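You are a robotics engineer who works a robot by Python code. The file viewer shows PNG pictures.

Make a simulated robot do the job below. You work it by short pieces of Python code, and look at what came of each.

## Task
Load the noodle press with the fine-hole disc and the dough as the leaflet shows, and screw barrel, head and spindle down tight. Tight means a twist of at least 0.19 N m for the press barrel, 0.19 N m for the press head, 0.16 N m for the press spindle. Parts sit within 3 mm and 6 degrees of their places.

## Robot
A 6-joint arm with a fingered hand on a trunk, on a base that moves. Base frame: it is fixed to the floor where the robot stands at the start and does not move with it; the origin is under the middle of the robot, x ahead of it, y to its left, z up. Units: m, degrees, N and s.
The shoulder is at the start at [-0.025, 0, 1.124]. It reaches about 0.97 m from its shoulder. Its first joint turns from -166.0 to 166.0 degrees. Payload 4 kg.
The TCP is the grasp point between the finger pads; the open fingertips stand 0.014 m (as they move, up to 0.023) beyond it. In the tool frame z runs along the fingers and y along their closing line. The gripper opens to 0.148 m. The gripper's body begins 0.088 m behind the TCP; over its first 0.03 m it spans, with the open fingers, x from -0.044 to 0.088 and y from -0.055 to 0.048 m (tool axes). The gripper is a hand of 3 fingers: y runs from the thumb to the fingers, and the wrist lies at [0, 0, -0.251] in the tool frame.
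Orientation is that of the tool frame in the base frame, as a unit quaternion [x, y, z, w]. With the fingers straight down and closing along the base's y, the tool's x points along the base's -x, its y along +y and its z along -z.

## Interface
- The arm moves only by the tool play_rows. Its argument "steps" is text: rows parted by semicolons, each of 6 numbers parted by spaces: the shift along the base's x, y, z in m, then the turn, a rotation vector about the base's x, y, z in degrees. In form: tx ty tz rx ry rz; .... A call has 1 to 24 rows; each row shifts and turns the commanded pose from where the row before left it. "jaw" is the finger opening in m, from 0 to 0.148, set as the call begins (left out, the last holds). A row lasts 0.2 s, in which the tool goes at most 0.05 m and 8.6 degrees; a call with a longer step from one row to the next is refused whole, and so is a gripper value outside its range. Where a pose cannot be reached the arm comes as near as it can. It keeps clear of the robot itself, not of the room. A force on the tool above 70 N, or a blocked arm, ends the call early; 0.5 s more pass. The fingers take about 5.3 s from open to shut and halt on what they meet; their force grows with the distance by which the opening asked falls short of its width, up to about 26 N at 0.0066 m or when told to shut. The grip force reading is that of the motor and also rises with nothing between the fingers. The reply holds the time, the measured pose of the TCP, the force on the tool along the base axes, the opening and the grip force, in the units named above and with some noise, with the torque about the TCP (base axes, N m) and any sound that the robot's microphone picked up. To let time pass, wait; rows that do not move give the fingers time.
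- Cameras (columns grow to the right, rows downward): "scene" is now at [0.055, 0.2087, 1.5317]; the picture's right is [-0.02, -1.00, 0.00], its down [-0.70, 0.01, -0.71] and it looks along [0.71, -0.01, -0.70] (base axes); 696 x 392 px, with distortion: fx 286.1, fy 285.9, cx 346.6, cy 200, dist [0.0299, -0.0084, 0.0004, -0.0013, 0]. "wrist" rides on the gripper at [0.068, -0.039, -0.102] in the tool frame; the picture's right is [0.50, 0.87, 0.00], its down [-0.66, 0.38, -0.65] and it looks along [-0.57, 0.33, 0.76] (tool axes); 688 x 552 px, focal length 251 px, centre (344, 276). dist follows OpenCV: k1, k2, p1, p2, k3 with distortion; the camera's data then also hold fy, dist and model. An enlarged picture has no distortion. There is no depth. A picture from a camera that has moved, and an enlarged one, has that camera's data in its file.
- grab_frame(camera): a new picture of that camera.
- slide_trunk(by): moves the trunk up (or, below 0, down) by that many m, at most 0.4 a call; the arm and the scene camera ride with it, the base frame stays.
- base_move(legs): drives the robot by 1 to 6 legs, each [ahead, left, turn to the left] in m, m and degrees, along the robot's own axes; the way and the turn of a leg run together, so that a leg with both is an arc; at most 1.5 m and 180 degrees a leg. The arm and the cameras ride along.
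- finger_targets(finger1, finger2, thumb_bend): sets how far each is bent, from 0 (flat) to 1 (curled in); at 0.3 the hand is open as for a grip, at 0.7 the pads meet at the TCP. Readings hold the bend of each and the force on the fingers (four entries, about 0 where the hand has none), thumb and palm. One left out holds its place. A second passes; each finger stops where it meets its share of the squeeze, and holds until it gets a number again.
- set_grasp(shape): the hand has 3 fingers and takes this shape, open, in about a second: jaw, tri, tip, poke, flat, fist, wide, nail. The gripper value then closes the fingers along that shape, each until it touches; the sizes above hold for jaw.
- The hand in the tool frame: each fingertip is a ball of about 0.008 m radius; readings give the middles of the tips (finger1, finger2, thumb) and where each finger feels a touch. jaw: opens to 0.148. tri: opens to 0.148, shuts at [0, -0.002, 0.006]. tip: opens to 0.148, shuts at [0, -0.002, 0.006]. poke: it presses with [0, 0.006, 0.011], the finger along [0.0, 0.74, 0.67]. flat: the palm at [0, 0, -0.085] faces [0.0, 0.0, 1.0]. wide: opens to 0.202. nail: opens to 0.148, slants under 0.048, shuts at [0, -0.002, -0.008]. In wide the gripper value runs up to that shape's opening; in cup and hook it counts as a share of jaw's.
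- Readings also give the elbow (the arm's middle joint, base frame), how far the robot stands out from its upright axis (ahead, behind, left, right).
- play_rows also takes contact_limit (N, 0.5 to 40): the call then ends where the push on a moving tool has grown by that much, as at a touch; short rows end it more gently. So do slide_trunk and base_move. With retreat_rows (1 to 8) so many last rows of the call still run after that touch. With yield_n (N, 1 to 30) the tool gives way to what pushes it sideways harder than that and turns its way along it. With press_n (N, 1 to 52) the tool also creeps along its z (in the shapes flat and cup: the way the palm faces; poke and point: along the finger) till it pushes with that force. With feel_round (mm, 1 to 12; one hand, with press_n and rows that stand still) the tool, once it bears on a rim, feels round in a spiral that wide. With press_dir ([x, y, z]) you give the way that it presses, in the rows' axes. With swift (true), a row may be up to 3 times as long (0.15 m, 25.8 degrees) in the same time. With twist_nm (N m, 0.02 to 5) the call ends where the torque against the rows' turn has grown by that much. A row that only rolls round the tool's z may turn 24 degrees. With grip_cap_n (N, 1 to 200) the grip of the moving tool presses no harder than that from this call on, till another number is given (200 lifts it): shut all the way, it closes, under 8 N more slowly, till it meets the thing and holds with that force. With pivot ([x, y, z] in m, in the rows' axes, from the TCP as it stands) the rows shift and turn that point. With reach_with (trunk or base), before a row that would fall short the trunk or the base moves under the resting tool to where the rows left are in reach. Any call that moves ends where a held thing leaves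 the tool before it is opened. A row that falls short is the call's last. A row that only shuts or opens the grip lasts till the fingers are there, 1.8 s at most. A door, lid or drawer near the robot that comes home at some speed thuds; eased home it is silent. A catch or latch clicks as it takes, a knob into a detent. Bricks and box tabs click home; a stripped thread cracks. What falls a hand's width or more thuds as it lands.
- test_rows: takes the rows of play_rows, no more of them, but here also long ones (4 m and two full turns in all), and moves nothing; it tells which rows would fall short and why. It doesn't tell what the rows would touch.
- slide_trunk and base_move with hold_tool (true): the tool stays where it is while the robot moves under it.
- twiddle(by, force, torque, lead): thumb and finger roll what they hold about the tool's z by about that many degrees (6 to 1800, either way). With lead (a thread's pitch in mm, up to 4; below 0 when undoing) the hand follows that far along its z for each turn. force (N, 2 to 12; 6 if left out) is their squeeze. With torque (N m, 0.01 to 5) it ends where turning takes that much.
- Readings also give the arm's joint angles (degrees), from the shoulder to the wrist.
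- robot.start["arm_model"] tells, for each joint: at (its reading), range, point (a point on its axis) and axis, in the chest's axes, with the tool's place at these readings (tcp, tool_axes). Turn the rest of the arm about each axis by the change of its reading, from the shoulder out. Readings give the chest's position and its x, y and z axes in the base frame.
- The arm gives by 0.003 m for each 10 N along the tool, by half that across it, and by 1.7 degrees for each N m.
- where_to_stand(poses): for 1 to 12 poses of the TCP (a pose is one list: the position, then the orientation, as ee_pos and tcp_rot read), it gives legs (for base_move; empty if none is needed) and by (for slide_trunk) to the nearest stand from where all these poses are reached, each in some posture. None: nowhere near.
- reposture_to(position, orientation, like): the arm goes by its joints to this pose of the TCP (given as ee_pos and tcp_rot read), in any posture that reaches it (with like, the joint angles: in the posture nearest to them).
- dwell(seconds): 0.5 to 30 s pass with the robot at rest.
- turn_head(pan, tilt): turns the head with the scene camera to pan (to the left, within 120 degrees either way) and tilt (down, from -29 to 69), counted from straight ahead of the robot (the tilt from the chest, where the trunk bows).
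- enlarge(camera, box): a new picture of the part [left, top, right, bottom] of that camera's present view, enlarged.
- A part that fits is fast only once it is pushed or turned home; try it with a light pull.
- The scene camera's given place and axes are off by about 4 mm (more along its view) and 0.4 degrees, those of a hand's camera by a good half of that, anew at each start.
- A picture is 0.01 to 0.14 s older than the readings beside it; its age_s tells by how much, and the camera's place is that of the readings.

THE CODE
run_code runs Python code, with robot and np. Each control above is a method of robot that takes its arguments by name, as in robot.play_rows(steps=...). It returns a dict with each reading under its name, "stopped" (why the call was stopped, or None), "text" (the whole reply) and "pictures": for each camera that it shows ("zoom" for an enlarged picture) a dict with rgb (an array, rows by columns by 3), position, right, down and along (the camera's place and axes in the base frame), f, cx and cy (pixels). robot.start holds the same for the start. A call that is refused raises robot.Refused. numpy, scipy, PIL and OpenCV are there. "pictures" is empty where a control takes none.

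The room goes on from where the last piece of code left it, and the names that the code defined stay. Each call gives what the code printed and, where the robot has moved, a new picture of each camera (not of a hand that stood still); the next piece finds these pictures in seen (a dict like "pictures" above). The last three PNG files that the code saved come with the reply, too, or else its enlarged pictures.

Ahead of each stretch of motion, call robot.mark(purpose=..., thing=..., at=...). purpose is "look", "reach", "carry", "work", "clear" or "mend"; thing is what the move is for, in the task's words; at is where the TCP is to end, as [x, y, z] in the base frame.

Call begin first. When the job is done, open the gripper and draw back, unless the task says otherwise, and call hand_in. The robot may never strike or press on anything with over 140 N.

Request:
begin()

```text
The code runs in /workdir/runs/start0.
time: 0.0
ee_pos: [0.3394, 0.0659, 1.198]
tcp_rot: [0.0, 1.0, 0.0, 0.0]
ft_force: [0.5, 0.0, -0.3]
wrist_torque: [0.01, 0.01, -0.01]
width: 0.148
finger_force: 0.1
shape: jaw
bend: [0.3, 0.3, 0.3]
finger forces: [0.0, 0.0, 0.0, 0.1, 0.1, 0.0]
fingertips: [[0.0699, 0.0414, 0.0066], [-0.0708, 0.0409, 0.0059], [-0.0001, -0.0816, 0.0058]]
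joint angles: [-11.7, -9.4, 0.0, 106.6, -1.6, 75.3, -78.0]
elbow: [0.0035, -0.0035, 1.502]
trunk travel left (down, up): [-0.274, 0.043]
robot x, y, heading: [-0.0011, 0.0005, 0.2]
stands out: [0.422, 0.279, 0.336, 0.26]
chest position: [-0.0543, -0.0008, 1.1287]
chest axes: [[0.9911, 0.0, -0.1334], [0.0, 1.0, 0.0], [0.1334, 0.0, 0.9911]]
head pan, tilt: [-0.9, 44.5]
at 0 s; pictures: scene, wrist
```

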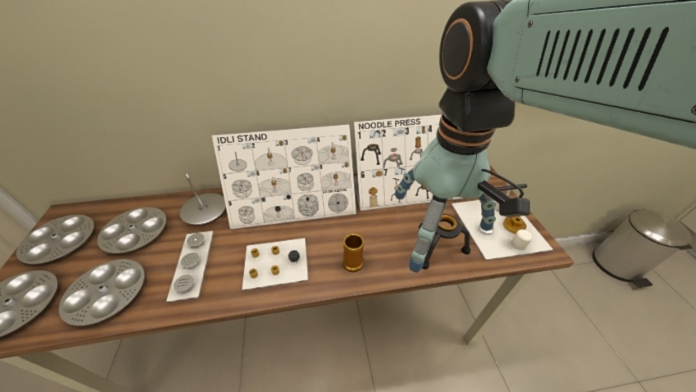

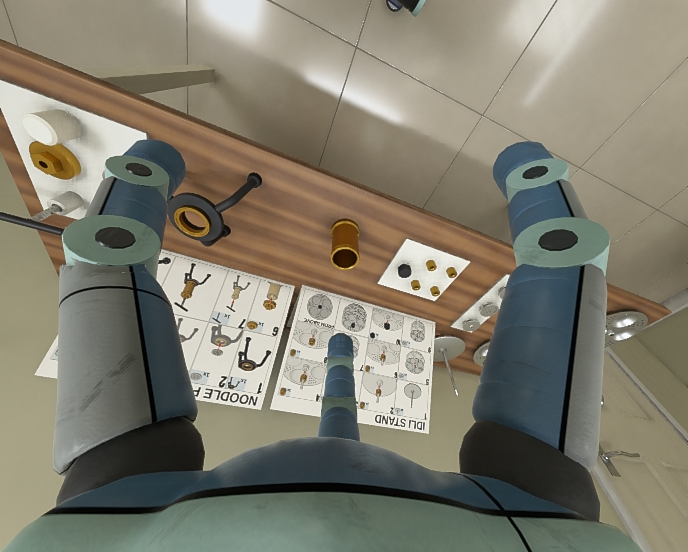

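```python
import json
print({k:(v if k not in('pictures','text') else None) for k,v in robot.start.items()})
for c,p in robot.start['pictures'].items():
    print(c,{k:v for k,v in p.items() if k!='rgb'})
from PIL import Image
def zoom(cam,box,name=None):
    r=robot.enlarge(camera=cam,box=box)
    p=r['pictures']['zoom']
    if name: Image.fromarray(p['rgb']).save(name)
    return p
z1=zoom('scene',[345,105,475,215],'a.png')
z2=zoom('wrist',[140,240,310,420],'b.png')
Image.fromarray(z2['rgb'][::-1,::-1]).save('b.png')
z3=zoom('scene',[400,180,570,280],'c.png')
print({k:v for k,v in z1.items() if k!='rgb'},z1['rgb'].shape)
```

```text
{'stopped': None, 'text': None, 'time': 0.0, 'ee_pos': [0.3394, 0.0659, 1.198], 'tcp_rot': [0.0, 1.0, 0.0, 0.0], 'ft_force': [0.5, 0.0, -0.3], 'wrist_torque': [0.01, 0.01, -0.01], 'width': 0.148, 'finger_force': 0.1, 'shape': 'jaw', 'bend': [0.3, 0.3, 0.3], 'finger forces': [0.0, 0.0, 0.0, 0.1, 0.1, 0.0], 'fingertips': [[0.0699, 0.0414, 0.0066], [-0.0708, 0.0409, 0.0059], [-0.0001, -0.0816, 0.0058]], 'joint angles': [-11.7, -9.4, 0.0, 106.6, -1.6, 75.3, -78.0], 'elbow': [0.0035, -0.0035, 1.502], 'trunk travel left (down, up)': [-0.274, 0.043], 'robot x, y, heading': [-0.0011, 0.0005, 0.2], 'stands out': [0.422, 0.279, 0.336, 0.26], 'chest position': [-0.0543, -0.0008, 1.1287], 'chest axes': [[0.9911, 0.0, -0.1334], [0.0, 1.0, 0.0], [0.1334, 0.0, 0.9911]], 'head pan, tilt': [-0.9, 44.5], 'pictures': None, 'arm_model': {'at': [-11.7, -9.37, 0.0, 106.57, -1.61, 75.28, -77.99], 'range': [[-164.0, 164.0], [-84.0, 118.0], [0.0, 0.0], [2.0, 147.0], [-164.0, 164.0], [-115.0, 115.0], [-172.0, 172.0]], 'point': [[0.03, 0.0, -0.1675], [0.03, 0.0, 0.0], [0.0121, -0.0037, 0.1108], [0.007, -0.0048, 0.3756], [0.1191, 0.0185, 0.3994], [0.3475, 0.0657, 0.37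], [0.3568, 0.0657, 0.3006]], 'axis': [[0.0, 0.0, -1.0], [-0.2027, 0.9792, 0.0], [0.0, 0.0, 0.0], [-0.2027, 0.9792, 0.0], [0.9715, 0.2011, -0.1254], [-0.2061, 0.9781, -0.0279], [0.1337, -0.0001, -0.991]], 'slides': [False, False, False, False, False, False, False], 'tcp': [0.381, 0.0657, 0.1216], 'tool_axes': [[-0.991, 0.0, -0.1337], [0.0, 1.0, -0.0001], [0.1337, -0.0001, -0.991]]}}
scene {'position': array([0.055 , 0.2087, 1.5317]), 'right': array([-0.0157, -0.9999,  0.    ]), 'down': array([-0.7005,  0.011 , -0.7136]), 'along': array([ 0.7135, -0.0112, -0.7006]), 'f': 286.1, 'cx': 346.6, 'cy': 200.0, 'fy': 285.9, 'dist': array([ 0.0299, -0.0084,  0.0004, -0.0013,  0.    ]), 'model': 'radial', 'age_s': 0.029}
wrist {'position': array([0.2711, 0.0263, 1.3006]), 'right': array([-4.993e-01,  8.664e-01,  5.000e-04]), 'down': array([0.6556, 0.3774, 0.6541]), 'along': array([ 0.5665,  0.327 , -0.7564]), 'f': 251.2, 'cx': 344.0, 'cy': 276.0, 'age_s': 0.016}
{'position': array([0.055 , 0.2087, 1.5317]), 'right': array([-0.0157, -0.9999,  0.    ]), 'down': array([-0.7005,  0.011 , -0.7136]), 'along': array([ 0.7135, -0.0112, -0.7006]), 'f': 1015.2, 'cx': 123.9, 'cy': 336.2, 'age_s': 0.029} (390, 696, 3)
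at 0 s; pictures: a.png, b.png, c.png
```

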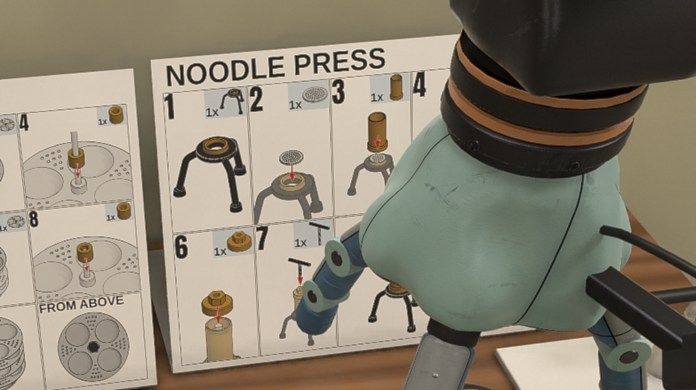

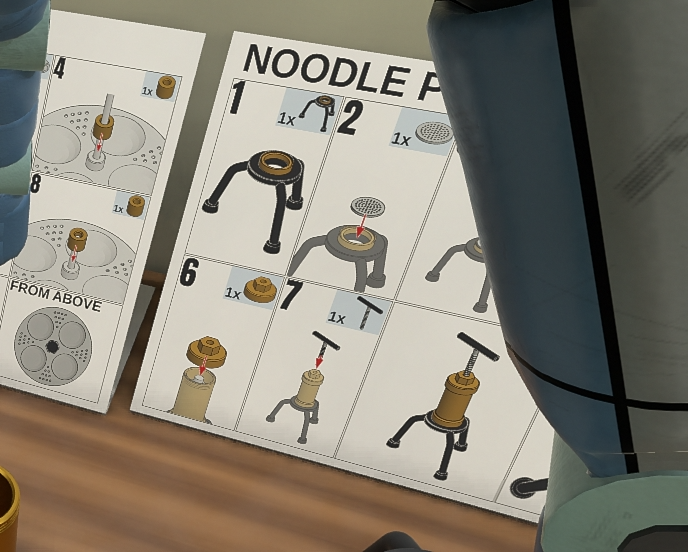

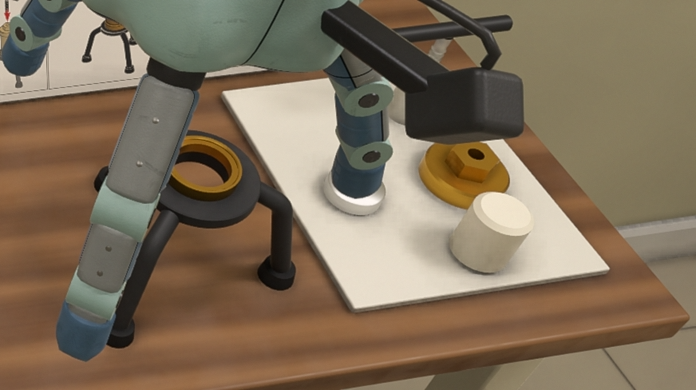

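```python
z4=zoom('scene',[150,225,240,305],'a.png')
z5=zoom('wrist',[0,80,150,240],'b.png')
z6=zoom('wrist',[150,160,290,270],'c.png')
```

```text
at 0 s; pictures: a.png, b.png, c.png
```

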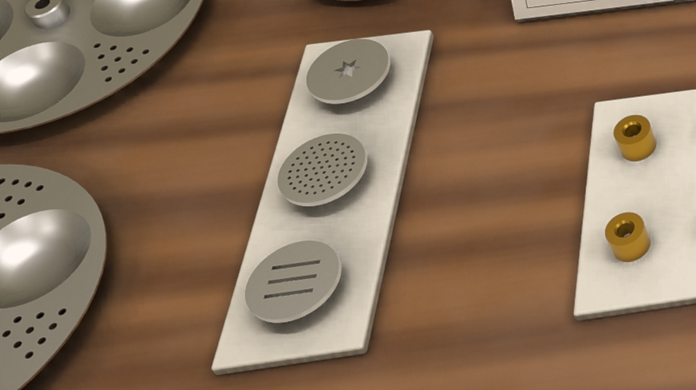

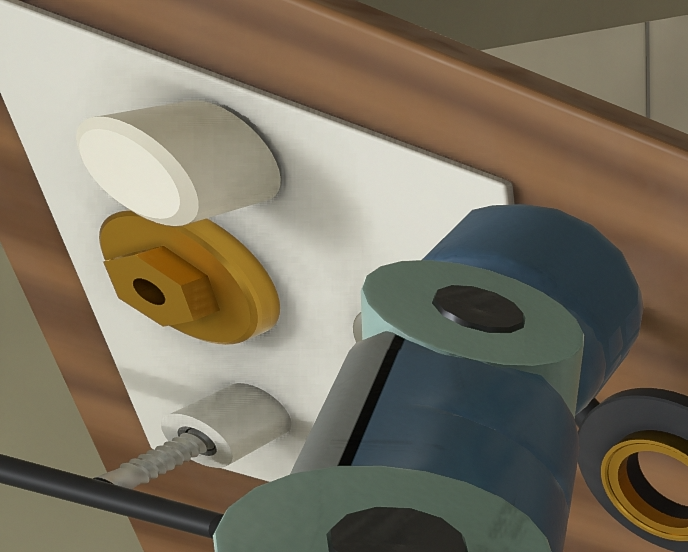

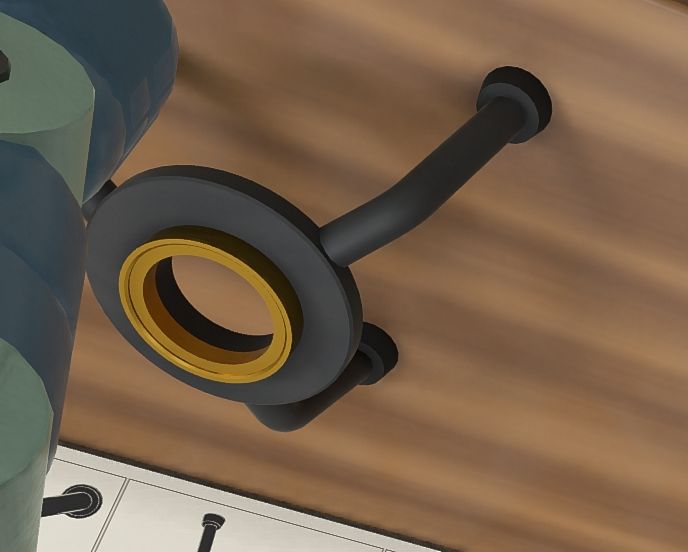

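```python
import cv2
from scipy.spatial.transform import Rotation as Rot
np.set_printoptions(precision=4,suppress=True)
def ray(p,u,v):
    if 'dist' in p and p.get('dist') is not None:
        K=np.array([[p['f'],0,p['cx']],[0,p.get('fy',p['f']),p['cy']],[0,0,1]])
        x,y=cv2.undistortPoints(np.array([[[u,v]]],float),K,np.array(p['dist'],float))[0,0]
    else:
        x,y=(u-p['cx'])/p['f'],(v-p['cy'])/p.get('fy',p['f'])
    d=x*np.array(p['right'])+y*np.array(p['down'])+np.array(p['along'])
    return np.array(p['position']),d/np.linalg.norm(d)
def proj(p,X):
    X=np.atleast_2d(X)-np.array(p['position'])
    c=np.stack([X@np.array(p['right']),X@np.array(p['down']),X@np.array(p['along'])],1)
    if 'dist' in p and p.get('dist') is not None:
        K=np.array([[p['f'],0,p['cx']],[0,p.get('fy',p['f']),p['cy']],[0,0,1]])
        return cv2.projectPoints(c,np.zeros(3),np.zeros(3),K,np.array(p['dist'],float))[0][:,0]
    return np.stack([p['cx']+p['f']*c[:,0]/c[:,2],p['cy']+p.get('fy',p['f'])*c[:,1]/c[:,2]],1)
def tri(*obs):
    A=np.zeros((3,3));b=np.zeros(3);rs=[ray(*o) for o in obs]
    for o,d in rs:
        M=np.eye(3)-np.outer(d,d);A+=M;b+=M@o
    X=np.linalg.solve(A,b)
    return X,[round(float(np.linalg.norm(np.cross(X-o,d))),4) for o,d in rs]
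def onz(p,u,v,z):
    o,d=ray(p,u,v);return o+d*(z-o[2])/d[2]
S0=robot.start['pictures']['scene'];W0=robot.start['pictures']['wrist']
print('mat corner',tri((z3,353,308),(z5,511,184)))
print('dough top',tri((z3,505,211),(z5,131,174)))
print('head top',tri((z3,477,154),(z5,149,291)))
print('ring',tri((z3,203,164),(z6,206,310)))
print('foot',tri((z3,119,335),(z6,512,105)))
z7=zoom('wrist',[370,220,530,345],'a.png')
z8=zoom('scene',[230,220,380,300],'b.png')
z9=zoom('wrist',[305,205,385,280],'c.png')
```

```text
mat corner (array([ 0.5122, -0.1991,  0.8385]), [0.0054, 0.0054])
dough top (array([ 0.4935, -0.2375,  0.9795]), [0.0031, 0.0031])
head top (array([ 0.4747, -0.1783,  1.0544]), [0.0015, 0.0015])
ring (array([ 0.63  , -0.1095,  0.8627]), [0.0031, 0.0031])
foot (array([ 0.5303, -0.0384,  0.778 ]), [0.0022, 0.0022])
at 0 s; pictures: a.png, b.png, c.png
```

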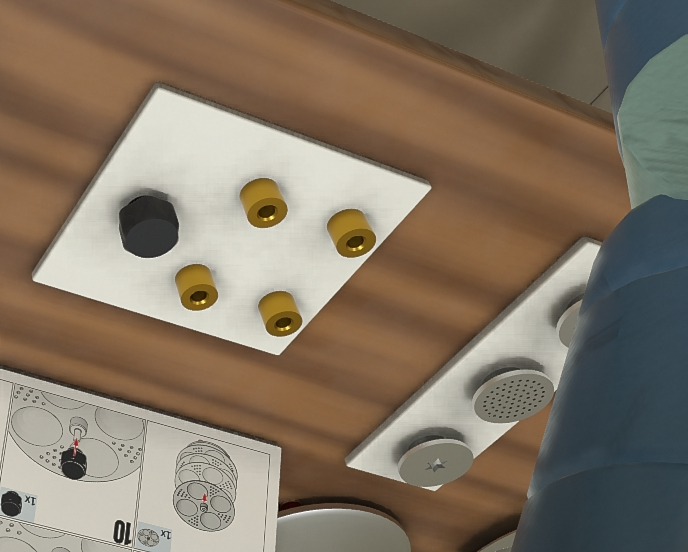

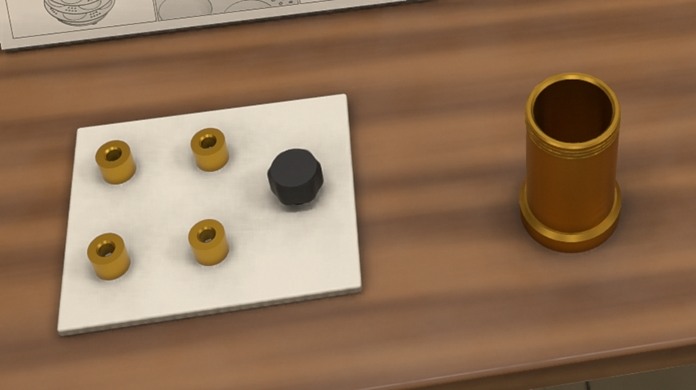

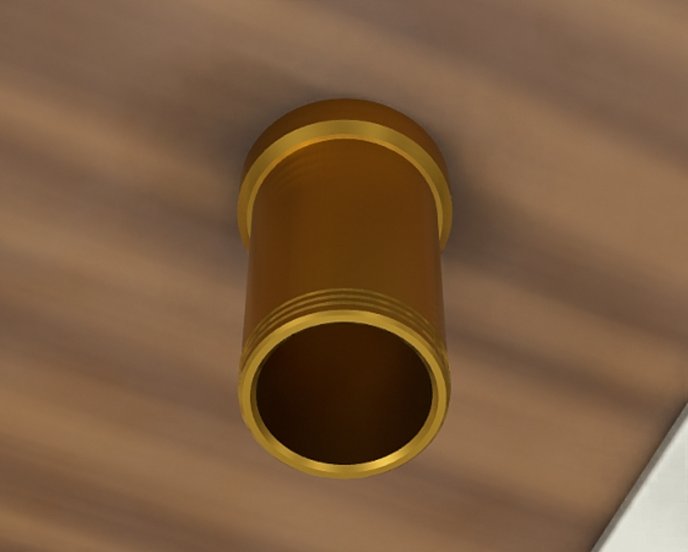

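```python
for n,a,b in [('mat FR',(z8,361,287),(z7,157,86)),('mat FL',(z8,58,330),(z7,430,186)),('mat BL',(z8,78,128),(z7,279,354)),('mat BR',(z8,346,95),(z7,33,279)),
 ('disc fine',(z4,323,168),(z7,513,397)),('disc star',(z4,347,69),(z7,436,464)),('barrel top',(z8,573,110),(z9,345,393)),('strip BR',(z4,431,31),(z7,346,463))]:
    print(n,tri(a,b))
```

```text
mat FR (array([0.4731, 0.3097, 0.8051]), [0.0026, 0.0026])
mat FL (array([0.4447, 0.484 , 0.8114]), [0.0021, 0.0021])
mat BL (array([0.5911, 0.5065, 0.8111]), [0.0014, 0.0014])
mat BR (array([0.6216, 0.3326, 0.804 ]), [0.0012, 0.0012])
disc fine (array([0.5316, 0.648 , 0.8308]), [0.0008, 0.0008])
disc star (array([0.6066, 0.6612, 0.8293]), [0.0005, 0.0005])
barrel top (array([0.5359, 0.1813, 0.895 ]), [0.0024, 0.0024])
strip BR (array([0.6517, 0.6288, 0.8108]), [0.0007, 0.0007])
at 0 s; pictures: none, as the robot has not moved
```

```python
zt=0.803
for n,a,b,z in [('mat corner',(z3,353,308),(z5,511,184),zt+.003),('foot',(z3,119,335),(z6,512,105),zt+.005),('ring',(z3,203,164),(z6,206,310),zt+.09),
  ('dough top',(z3,505,211),(z5,131,174),zt+.048),('head top',(z3,477,154),(z5,149,291),zt+.03)]:
    print(n,onz(*a,z),onz(*b,z))
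print('plate',onz(z3,355,192,zt+.012))
print('holder bottom',onz(z5,250,420,zt+.003),'top',onz(z5,197,440,zt+.04))
print('feet',onz(z3,277,275,zt+.005),onz(z6,372,352,zt+.005),onz(z3,107,182,zt+.005))
print('table front',onz(S0,572,264,zt),onz(S0,300,302,zt),onz(S0,0,352,zt),'back',onz(S0,52,206,zt))
print('leaflet',onz(S0,361,210,zt),onz(z1,171,371,zt),onz(z1,420,343,zt))
print('leg',onz(S0,467,343,0))
D=[0,1,0,0]
for n,P in [('disc',[[0.532,0.648,0.826],[0.532,0.648,0.95]]),('rest',[[0.536,0.181,0.87],[0.61,-0.10,0.9],[0.61,-0.10,1.2],[0.57,-0.34,0.83],[0.75,-0.33,0.95],[0.75,-0.33,1.1]])]:
    r=robot.where_to_stand(poses=[p+D for p in P]);print(n,r['text'])
```

```text
mat corner [ 0.5357 -0.2128  0.806 ] [ 0.5269 -0.2205  0.806 ]
foot [ 0.5134 -0.0276  0.808 ] [ 0.5135 -0.0358  0.808 ]
ring [ 0.6078 -0.0951  0.893 ] [ 0.6015 -0.1003  0.893 ]
dough top [ 0.5924 -0.3366  0.851 ] [ 0.5857 -0.3486  0.851 ]
head top [ 0.6671 -0.3554  0.833 ] [ 0.6607 -0.3657  0.833 ]
plate [ 0.6427 -0.2502  0.815 ]
holder bottom [ 0.746 -0.349  0.806] top [ 0.7399 -0.3482  0.843 ]
feet [ 0.5657 -0.163   0.808 ] [ 0.6554 -0.0578  0.808 ] [ 0.6626 -0.0491  0.808 ]
table front [ 0.5195 -0.4593  0.803 ] [0.4121 0.3268 0.803 ] [0.3079 1.0056 0.803 ] back [0.784  1.2208 0.803 ]
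leaflet [0.7462 0.1473 0.803 ] [0.7472 0.1512 0.803 ] [ 0.7825 -0.1041  0.803 ]
leg [ 0.5787 -0.4058  0.    ]
disc legs: [[0.225, 0.225, 0.0]]
by: 0.0
rest legs: [[0.3, -0.075, 0.0]]
by: 0.0
at 0 s; pictures: scene, wrist
```

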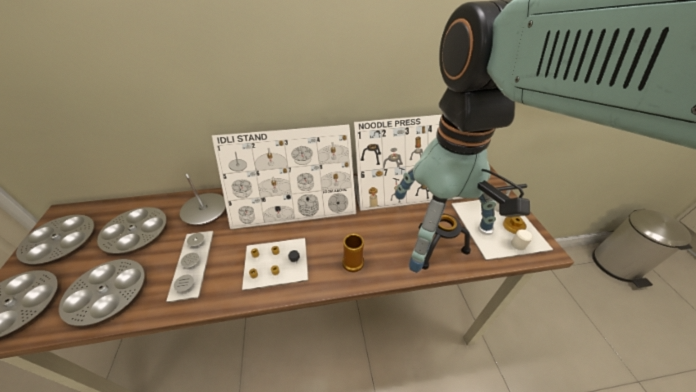

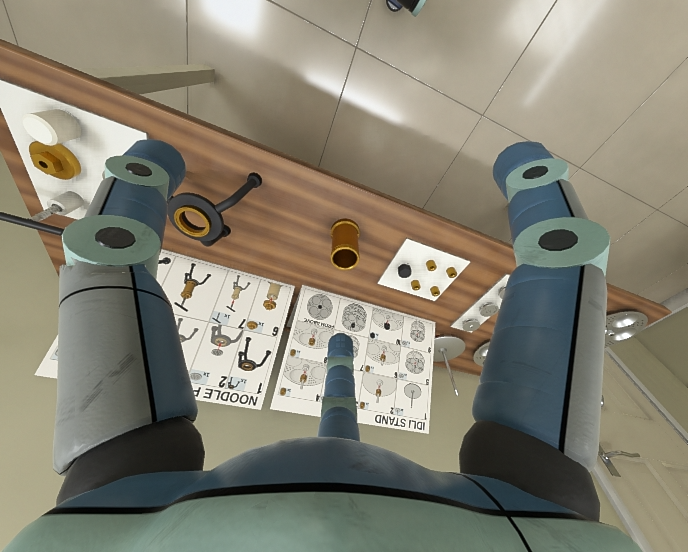

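```python
PICS={'S0':S0,'W0':W0,'z1':z1,'z2':z2,'z3':z3,'z4':z4,'z5':z5,'z6':z6,'z7':z7,'z8':z8,'z9':z9}
def cur(cam):
    return robot.grab_frame(camera=cam)['pictures'][cam]
def zoomat(cam,X,mag=6,key=None,name=None):
    p=cur(cam);H,W=p['rgb'].shape[:2]
    u,v=proj(p,X)[0];w,h=W/mag/2,H/mag/2
    u=min(max(u,w),W-w);v=min(max(v,h),H-h)
    z=zoom(cam,[int(round(u-w)),int(round(v-h)),int(round(u+w)),int(round(v+h))],name)
    if key:PICS[key]=z
    return z
def crop(p,X,half,scale,name=None,circles=(),pts=()):
    u,v=proj(p,X)[0] if len(X)==3 else X
    M=np.array([[scale,0,-(u-half)*scale],[0,scale,-(v-half)*scale]],float)
    im=cv2.warpAffine(np.ascontiguousarray(p['rgb']),M,(int(2*half*scale),int(2*half*scale)),flags=cv2.INTER_CUBIC)
    for c,r in circles:
        t=np.linspace(0,2*np.pi,48,endpoint=False)
        q=proj(p,np.array(c)+r*np.stack([np.cos(t),np.sin(t),0*t],1))@M[:,:2].T+M[:,2]
        for a in q: cv2.circle(im,(int(round(a[0])),int(round(a[1]))),1,(255,0,0),-1)
    for P in pts:
        a=(proj(p,P)@M[:,:2].T+M[:,2])[0];cv2.drawMarker(im,(int(round(a[0])),int(round(a[1]))),(0,255,0),cv2.MARKER_CROSS,9,1)
    if name: Image.fromarray(im).save(name)
    return im
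a=zoomat('scene',[0.532,0.648,0.83],6,'s0_disc');b=zoomat('wrist',[0.532,0.648,0.83],8,'w0_disc')
c=zoomat('scene',[0.605,-0.097,0.893],6,'s0_ring');d=zoomat('wrist',[0.603,-0.099,0.893],8,'w0_ring')
e=zoomat('scene',[0.536,0.181,0.85],6,'s0_barrel')
zoomat('scene',[0.76,0.35,0.92],3,'s0_leaf');zoomat('wrist',[0.76,0.35,0.92],3,'w0_leaf')
Image.fromarray(np.hstack([crop(a,[0.532,0.648,0.83],80,4),crop(b,[0.532,0.648,0.83],160,2)])).save('a.png')
Image.fromarray(np.hstack([crop(c,[0.605,-0.097,0.893],80,4),crop(d,[0.603,-0.099,0.893],320,1)])).save('b.png')
crop(e,[0.536,0.181,0.85],130,3,'c.png');
```

```text
at 0 s; pictures: a.png, b.png, c.png
```

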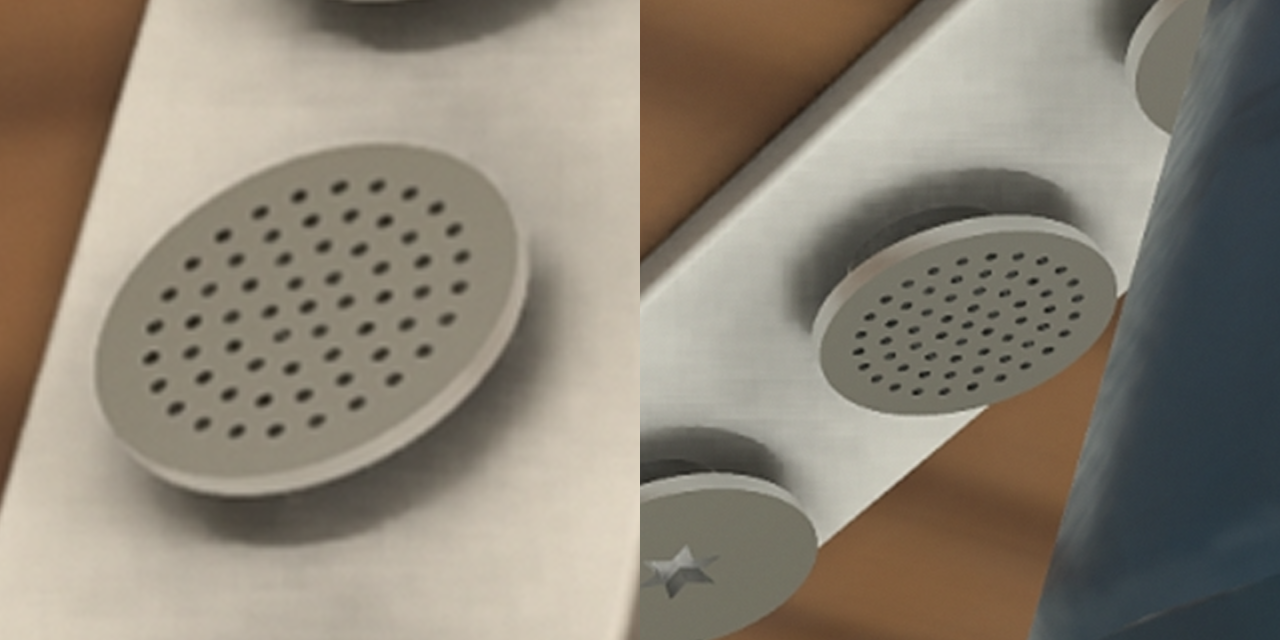

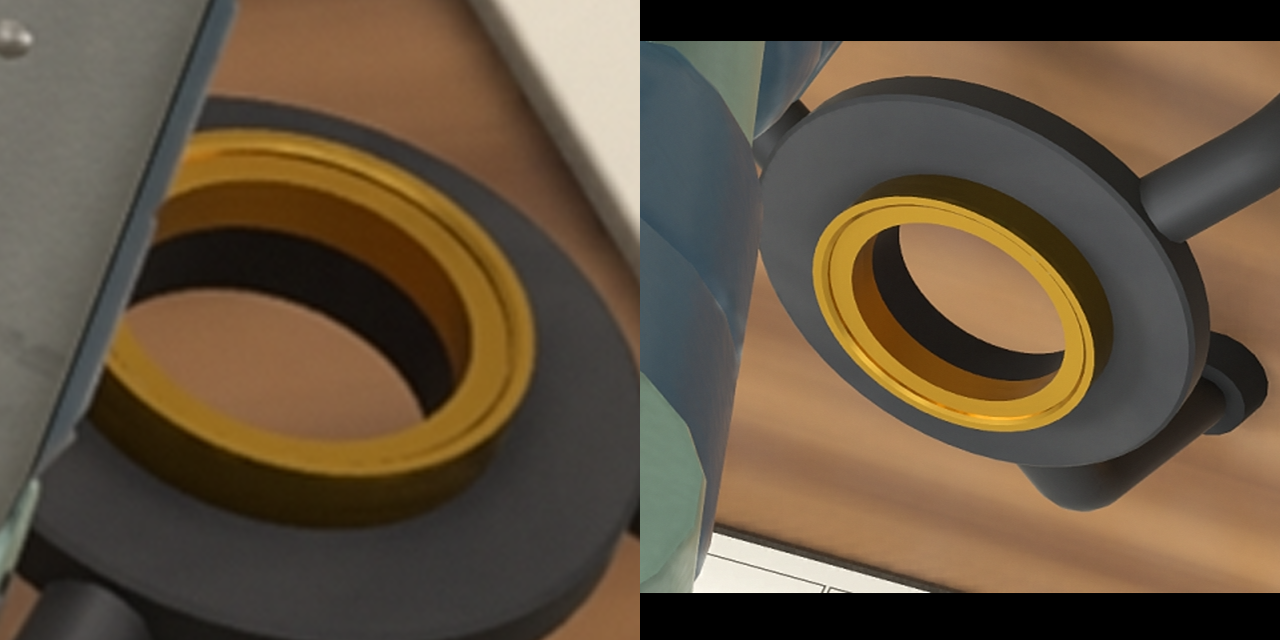

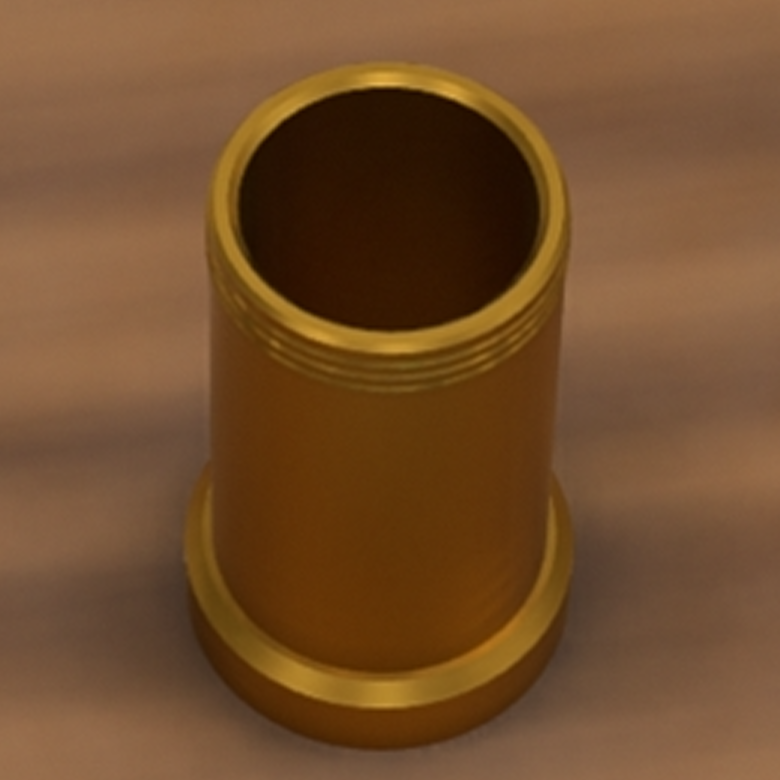

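```python
from scipy.optimize import least_squares
def uncrop(p,X,half,scale,pts,xoff=0):
    u,v=proj(p,X)[0] if len(X)==3 else X
    pts=np.array(pts,float);return np.stack([(pts[:,0]-xoff)/scale+u-half,pts[:,1]/scale+v-half],1)
def circ_z(p,pts,z):
    P=np.array([onz(p,u,v,z)[:2] for u,v in pts])
    A=np.c_[2*P,np.ones(len(P))];s=np.linalg.lstsq(A,(P**2).sum(1),rcond=None)[0]
    r=np.sqrt(s[2]+s[0]**2+s[1]**2)
    return np.array([s[0],s[1],z]),round(r,5),round(float(np.std(np.linalg.norm(P-s[:2],axis=1))),5)
print('disc',circ_z(a,uncrop(a,[0.532,0.648,0.83],80,4,[(95,365),(230,478),(520,255),(390,143),(200,203),(420,410)]),0.83))
print('disc',circ_z(b,uncrop(b,[0.532,0.648,0.83],160,2,[(820,355),(920,415),(1117,285),(1030,229),(900,260),(1040,385)],640),0.83))
X=[0.603,-0.099,0.893]
print('ring out',circ_z(d,uncrop(d,X,320,1,[(813,270),(905,196),(1095,355),(1000,432),(870,376),(1040,256)],640),0.893))
print('ring recess',circ_z(d,uncrop(d,X,320,1,[(831,272),(910,207),(1083,350),(995,416)],640),0.893))
print('ring in',circ_z(d,uncrop(d,X,320,1,[(852,275),(920,222),(1065,345),(995,401)],640),0.893))
print('plate',circ_z(d,uncrop(d,X,320,1,[(760,215),(900,95),(1196,335),(1055,467)],640),0.884))
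X=[0.536,0.181,0.85]
print('barrel out',circ_z(e,uncrop(e,X,130,3,[(207,210),(390,63),(570,210),(390,353)]),0.895))
print('barrel in',circ_z(e,uncrop(e,X,130,3,[(239,210),(390,88),(540,210),(390,331)]),0.895))
print('barrel skirt',circ_z(e,uncrop(e,X,130,3,[(188,590),(385,749),(571,590),(250,705),(515,705)]),0.805))
AM=robot.start['arm_model']
def fk(q,chest,axes):
    R=np.eye(3);t=np.zeros(3)
    for i in range(7):
        ax=np.array(AM['axis'][i])
        if not ax.any(): continue
        Ri=Rot.from_rotvec(ax/np.linalg.norm(ax)*np.radians(q[i]-AM['at'][i])).as_matrix();pt=np.array(AM['point'][i])
        t=t+R@(pt-Ri@pt);R=R@Ri
    C=np.array(axes).T
    return C@(R@np.array(AM['tcp'])+t)+chest, C@R@np.array(AM['tool_axes']).T
def Rdown(yaw): return Rot.from_euler('z',yaw,degrees=True)*Rot.from_quat([0,1,0,0])
def ik(P,yaw,chest,axes,q0):
    idx=[0,1,3,4,5,6]
    def f(x):
        q=np.zeros(7);q[idx]=x;p,R=fk(q,chest,axes)
        return np.r_[p-P,0.3*(Rot.from_matrix(R)*Rdown(yaw).inv()).as_rotvec()]
    s=least_squares(f,np.array(q0)[idx]);q=np.zeros(7);q[idx]=s.x;return q.round(1),round(float(np.linalg.norm(s.fun)),4)
st=robot.start
print(fk(st['joint angles'],np.array(st['chest position']),st['chest axes']))
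for base,Ps in [((0.09,0.25),[[0.532,0.648,0.84],[0.532,0.648,0.98]]),((0.17,-0.14),[[0.603,-0.099,0.9],[0.603,-0.099,1.2],[0.536,0.181,0.87],[0.745,-0.345,0.93],[0.745,-0.345,1.15],[0.59,-0.34,0.84]])]:
    for P in Ps: print(base,P,ik(np.array(P),0,np.array(st['chest position'])+[base[0],base[1],0],st['chest axes'],st['joint angles']))
```

```text
disc (array([0.534 , 0.6502, 0.83  ]), np.float64(0.02426), 0.00013)
disc (array([0.5321, 0.6503, 0.83  ]), np.float64(0.02467), 0.00021)
ring out (array([ 0.6033, -0.0998,  0.893 ]), np.float64(0.02965), 0.00018)
ring recess (array([ 0.6019, -0.0994,  0.893 ]), np.float64(0.02643), 6e-05)
ring in (array([ 0.6015, -0.0992,  0.893 ]), np.float64(0.02248), 8e-05)
plate (array([ 0.6004, -0.0981,  0.884 ]), np.float64(0.04681), 0.00022)
barrel out (array([0.5391, 0.1819, 0.895 ]), np.float64(0.02819), 0.0001)
barrel in (array([0.5386, 0.1818, 0.895 ]), np.float64(0.02348), 4e-05)
barrel skirt (array([0.5294, 0.1822, 0.805 ]), np.float64(0.03199), 0.00011)
(array([0.3392, 0.0649, 1.1984]), array([[-1.    , -0.0001, -0.0001],
       [-0.0001,  1.    , -0.    ],
       [ 0.0001, -0.    , -1.    ]]))
(0.09, 0.25) [0.532, 0.648, 0.84] (array([-40.5,  51. ,   0. ,  75.9,  -6.8,  47.4, -45.2]), 0.0)
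(0.09, 0.25) [0.532, 0.648, 0.98] (array([-41.7,  39.3,   0. ,  73.4,  -5.8,  61.6, -45.8]), 0.0)
(0.17, -0.14) [0.603, -0.099, 0.9] (array([ -5.3,  25.5,   0. , 113.3,  -1.3,  33.6, -83.7]), 0.0)
(0.17, -0.14) [0.603, -0.099, 1.2] (array([ -5.8,   4.1,   0. ,  90. ,  -0.8,  78.3, -84.1]), 0.0)
(0.17, -0.14) [0.536, 0.181, 0.87] (array([-39.7,  35.4,   0. , 103.5,  -8.4,  35.5, -43.7]), 0.0)
(0.17, -0.14) [0.745, -0.345, 0.93] (array([  19.2,   44.5,    0. ,   69.3,    2.9,   59. , -110.5]), 0.0)
(0.17, -0.14) [0.745, -0.345, 1.15] (array([  20.1,   36.7,    0. ,   46.9,    2.6,   89.1, -110. ]), 0.0)
(0.17, -0.14) [0.59, -0.34, 0.84] (array([  24.1,   36. ,    0. ,  107.3,    6.3,   29.8, -119.4]), 0.0)
at 0 s; pictures: none, as the robot has not moved
```

```python
LOG=[]
last=robot.start
KEYS=['stopped','time','ee_pos','tcp_rot','ft_force','wrist_torque','width','finger_force','finger forces','fingertips','joint angles']
def show(r,full=False):
    global last
    last=r;LOG.append({k:v for k,v in r.items() if k!='pictures'})
    if full: print(r['text'])
    else:
        skip=('elbow','trunk travel','robot x','stands out','chest','head pan','shape','bend')
        print(' | '.join(l for l in r['text'].split('\n') if not l.startswith(skip)))
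    return r
robot.mark(purpose='reach',thing='fine-hole disc',at=[0.533,0.650,0.842])
r=show(robot.base_move(legs=[[0.09,0.25,0]]),True)
```

```text
time: 2.9
ee_pos: [0.4293, 0.3145, 1.1979]
tcp_rot: [-0.001, 1.0, 0.0, 0.0]
ft_force: [0.3, 0.4, 0.6]
wrist_torque: [0.03, 0.01, 0.0]
width: 0.148
finger_force: 0.1
shape: jaw
bend: [0.3, 0.3, 0.3]
finger forces: [0.0, 0.1, 0.0, 0.0, 0.1, 0.1]
fingertips: [[0.0699, 0.0414, 0.0066], [-0.0708, 0.0409, 0.0059], [-0.0001, -0.0816, 0.0058]]
joint angles: [-11.7, -9.4, 0.0, 106.6, -1.6, 75.3, -78.0]
elbow: [0.0947, 0.24, 1.4998]
trunk travel left (down, up): [-0.274, 0.043]
robot x, y, heading: [0.089, 0.2467, 0.1]
stands out: [0.422, 0.279, 0.336, 0.26]
chest position: [0.0355, 0.2483, 1.1274]
chest axes: [[0.9911, 0.0014, -0.1333], [-0.0014, 1.0, 0.0001], [0.1333, 0.0001, 0.9911]]
head pan, tilt: [-0.9, 44.5]
at 3 s; pictures: scene, wrist
```

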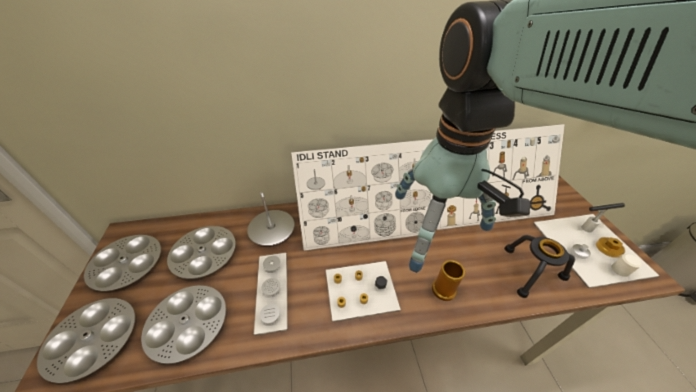

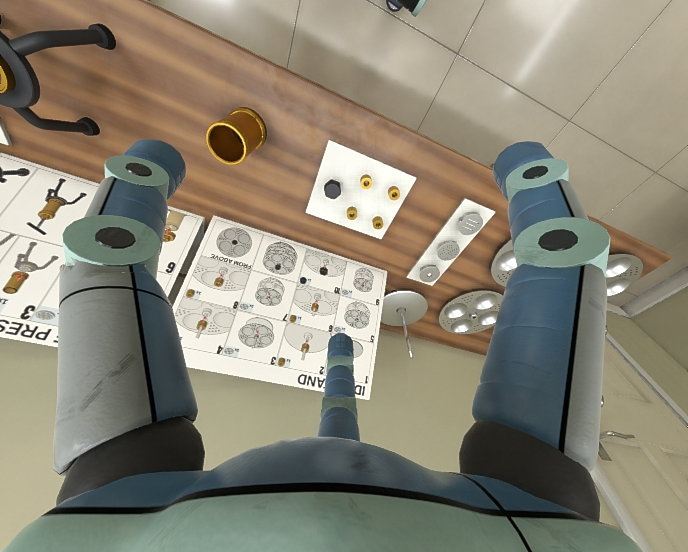

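```python
PICS['S1']=seen['scene'];PICS['W1']=seen['wrist']
zoomat('scene',[0.532,0.648,0.83],6,'s1_disc');zoomat('wrist',[0.532,0.648,0.83],6,'w1_disc')
zoomat('scene',[0.603,-0.099,0.87],6,'s1_ring');zoomat('scene',[0.536,0.181,0.85],6,'s1_barrel');zoomat('wrist',[0.536,0.181,0.86],6,'w1_barrel')
zoomat('scene',[0.76,0.35,0.92],3,'s1_leaf');zoomat('wrist',[0.76,0.35,0.92],3,'w1_leaf')
zoomat('scene',[0.53,0.41,0.81],5,'s1_mat');zoomat('wrist',[0.53,0.41,0.81],5,'w1_mat')
PICS['s1_l2']=zoom('scene',[470,122,580,184],'a.png')
PICS['s1_l3']=zoom('scene',[470,165,580,227],'b.png')
PICS['s1_parts']=zoom('scene',[525,195,685,290],'c.png')
for n in 'abc':
    im=Image.open(n+'.png');im.resize((im.width*2,im.height*2),Image.BICUBIC).save(n+'.png')
```

```text
at 3 s; pictures: a.png, b.png, c.png
```

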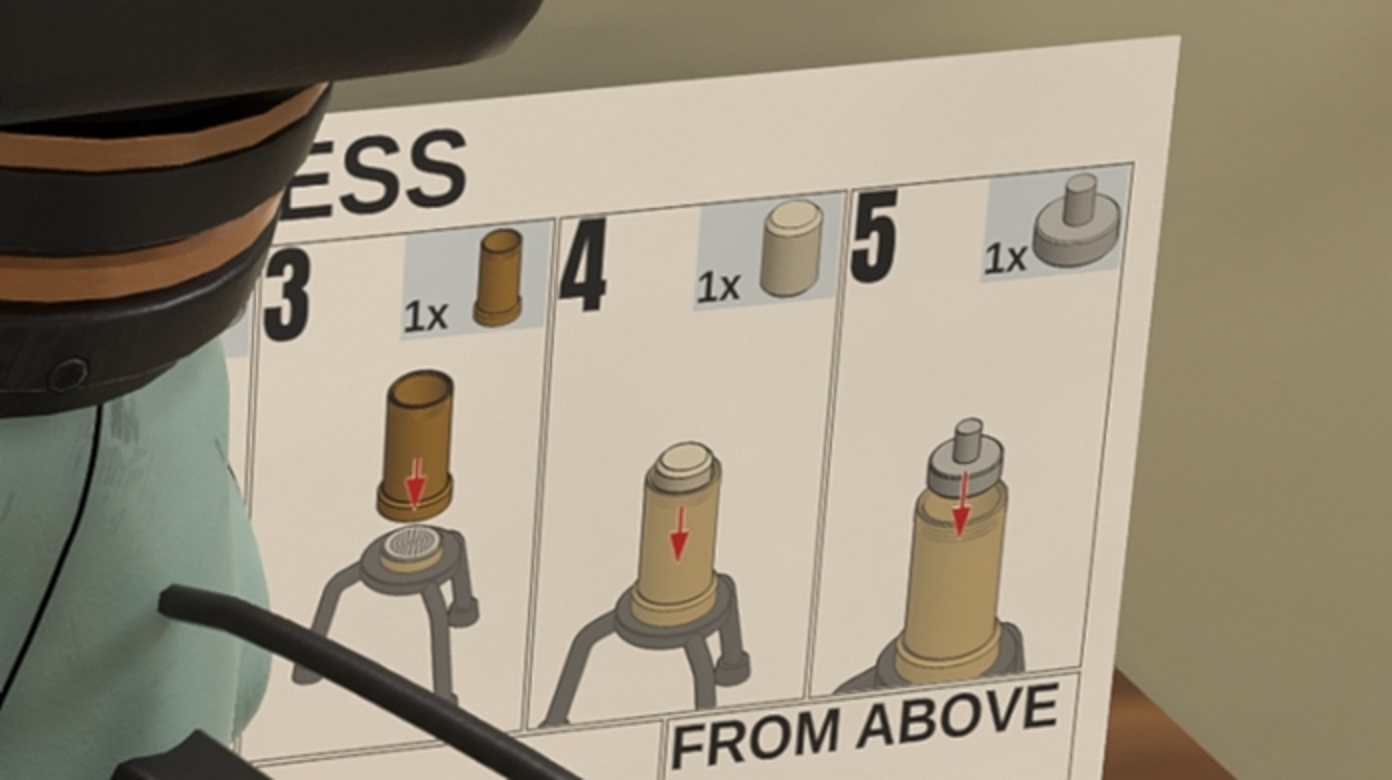

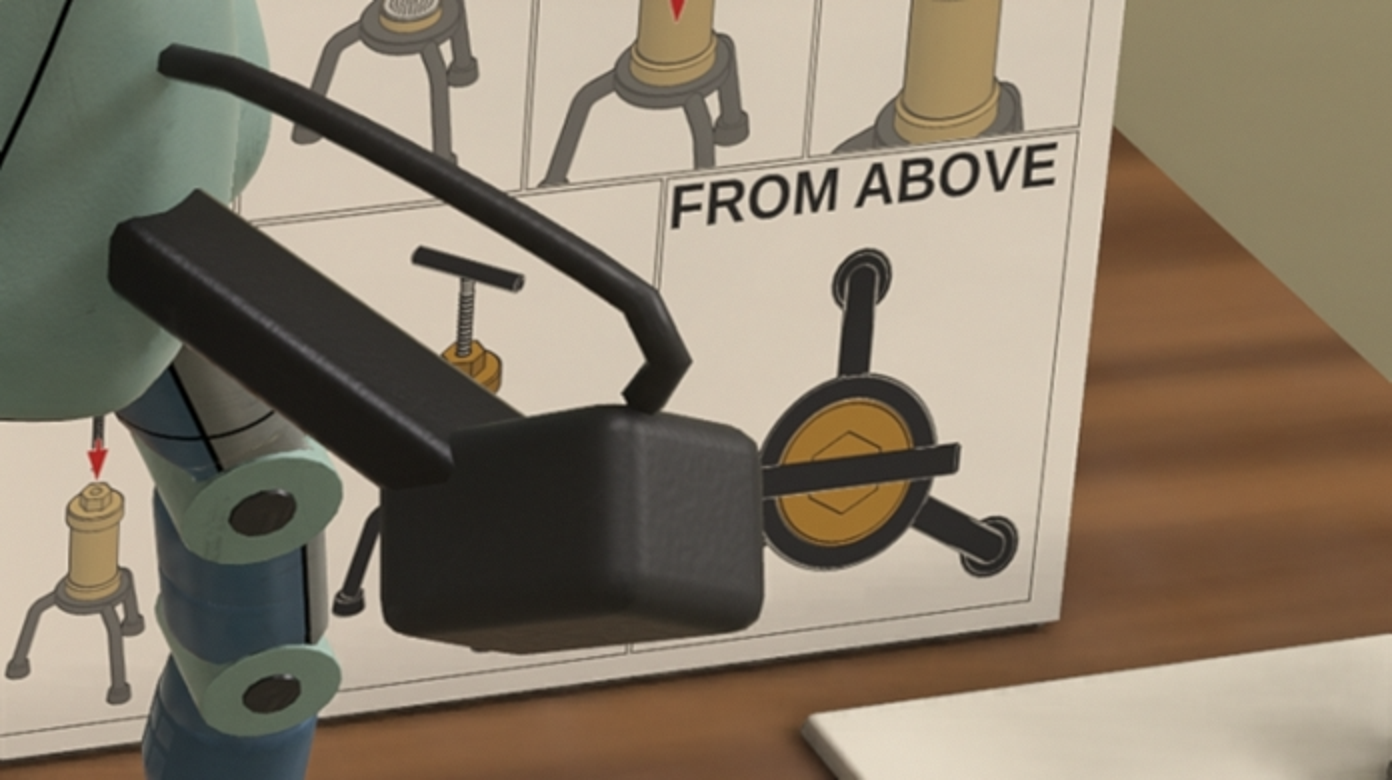

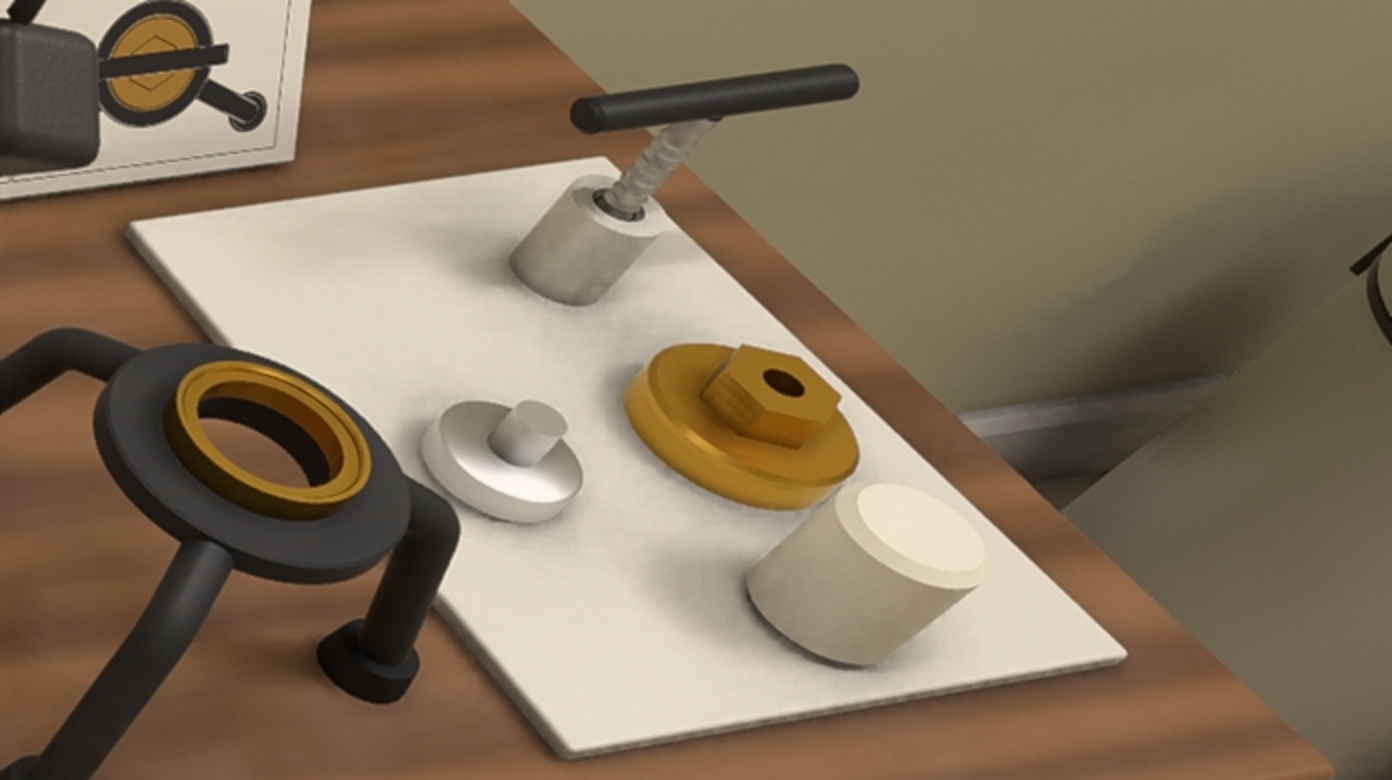

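```python
X=[0.533,0.650,0.83]
ims=[crop(PICS['s1_disc'],X,80,4,circles=[(X,0.0245)],pts=[X]),crop(PICS['w1_disc'],X,107,3,circles=[(X,0.0245)],pts=[X])[:640,:640]]
Image.fromarray(np.hstack(ims)).save('a.png')
from scipy import ndimage as ndi
def holes_centre(p,X,z):
    g=p['rgb'].astype(float).mean(2)
    t=np.linspace(0,2*np.pi,48);poly=proj(p,np.array(X)+0.03*np.stack([np.cos(t),np.sin(t),0*t],1))
    m=np.zeros(g.shape,np.uint8);cv2.fillPoly(m,[poly.round().astype(np.int32)],1)
    s=np.ptp(poly[:,0])/60*0.7
    L=ndi.gaussian_laplace(g,s)*s*s
    mx=(L==ndi.maximum_filter(L,int(3*s)|1))&(m>0)&(L>0.45*np.percentile(L[m>0],99.5))
    vv,uu=np.nonzero(mx);P=np.array([onz(p,u,v,z) for u,v in zip(uu,vv)])
    c=np.median(P,0)
    for i in range(5):
        k=np.linalg.norm(P-c,axis=1)<0.0205;c=P[k].mean(0)
    return c,k.sum()
obs=[]
for k in ['s0_disc','w0_disc','s1_disc','w1_disc']:
    c,n=holes_centre(PICS[k],X,0.83);print(k,c,n);obs.append((PICS[k],*proj(PICS[k],c)[0]))
print(tri(*obs),tri(obs[0],obs[2]),tri(obs[1],obs[3]))
```

```text
s0_disc [0.5339 0.6502 0.83  ] 61
w0_disc [0.5323 0.6502 0.83  ] 61
s1_disc [0.5345 0.6541 0.83  ] 61
w1_disc [0.5297 0.6511 0.83  ] 61
(array([0.5332, 0.6524, 0.8289]), [0.0021, 0.0005, 0.0024, 0.0029]) (array([0.5409, 0.657 , 0.8192]), [0.0004, 0.0004]) (array([0.5311, 0.6509, 0.8297]), [0.0014, 0.0014])
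at 3 s; pictures: a.png
```

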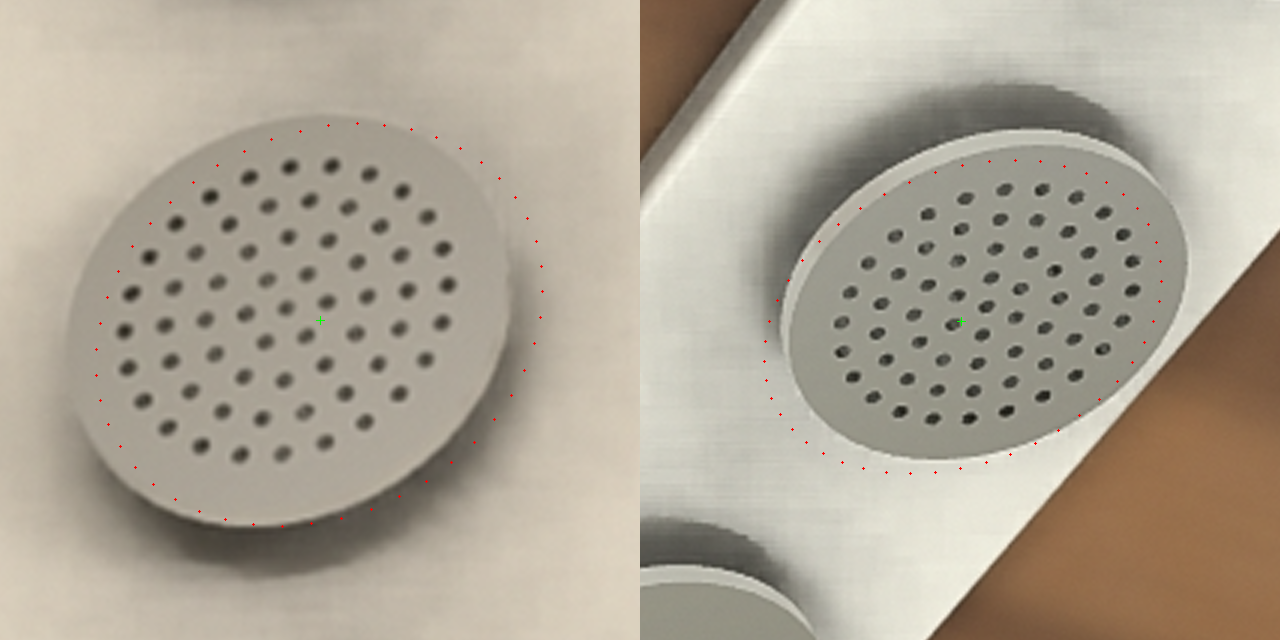

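```python
from scipy.interpolate import BSpline
def yaw_of(q):
    R=(Rot.from_quat(q)*Rot.from_quat([0,1,0,0]).inv()).as_matrix();return float(np.degrees(np.arctan2(R[1,0]-R[0,1],R[0,0]+R[1,1])))
def fmt(rows): return '; '.join(' '.join('%.5f'%x for x in r) for r in rows)
def path_rows(pts,dyaw=0,vmax=0.04,wmax=8.0,nmin=2,level=True,yspan=(0,1),ramp=0.25):
    # smooth curve from the measured pose through the control polygon pts; eased at both ends
    P=np.vstack([last['ee_pos'],np.atleast_2d(pts)]);n=len(P);k=min(2,n-1)
    kn=np.r_[[0]*k,np.linspace(0,1,n-k+1),[1]*k];C=BSpline(kn,P,k)(np.linspace(0,1,400))
    s=np.r_[0,np.cumsum(np.linalg.norm(np.diff(C,axis=0),axis=1))];L=max(s[-1],1e-9)
    R0=Rot.from_quat(last['tcp_rot']);y0=yaw_of(last['tcp_rot']);tilt=(R0*Rdown(y0).inv()).as_rotvec()
    tt=np.linspace(0,1,401);v=np.minimum(1,np.minimum(tt,1-tt)/ramp);E=np.r_[0,np.cumsum((v[1:]+v[:-1])/2)];E/=E[-1]
    for N in range(nmin,200):
        e=np.interp(np.linspace(0,1,N+1),tt,E)
        Q=np.stack([np.interp(e*L,s,C[:,i]) for i in range(3)],1)
        ey=np.clip((e-yspan[0])/(yspan[1]-yspan[0]),0,1)
        Rs=[Rot.from_rotvec(tilt*((1-a) if level else 1))*Rdown(y0+dyaw*b) for a,b in zip(e,ey)]
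        rows=np.array([np.r_[Q[i+1]-Q[i],(Rs[i+1]*Rs[i].inv()).as_rotvec(degrees=True)] for i in range(N)])
        if np.linalg.norm(rows[:,:3],axis=1).max()<=vmax and np.linalg.norm(rows[:,3:],axis=1).max()<=wmax: return rows
def play(rows,**kw):
    rows=list(rows)
    for i in range(0,len(rows),24):
        r=show(robot.play_rows(steps=fmt(rows[i:i+24]),**kw))
        if r['stopped']: break
    return r
def test(rows):
    rows=np.array(rows)
    if len(rows)>24:
        k=int(np.ceil(len(rows)/24));rows=[rows[i:i+k].sum(0) for i in range(0,len(rows),k)]
    t=robot.test_rows(steps=fmt(rows))['text'];print('TEST',t);return t
rows=path_rows([[0.52,0.62,1.08],[0.532,0.652,0.885]],dyaw=10,vmax=0.045)
t=test(rows);print(len(rows))
```

```text
TEST every row is in reach
fingertips at the last pose, as now bent (base frame): [[0.455, 0.68, 0.879], [0.595, 0.705, 0.879], [0.546, 0.571, 0.879]]
15
at 3 s; pictures: scene, wrist
```

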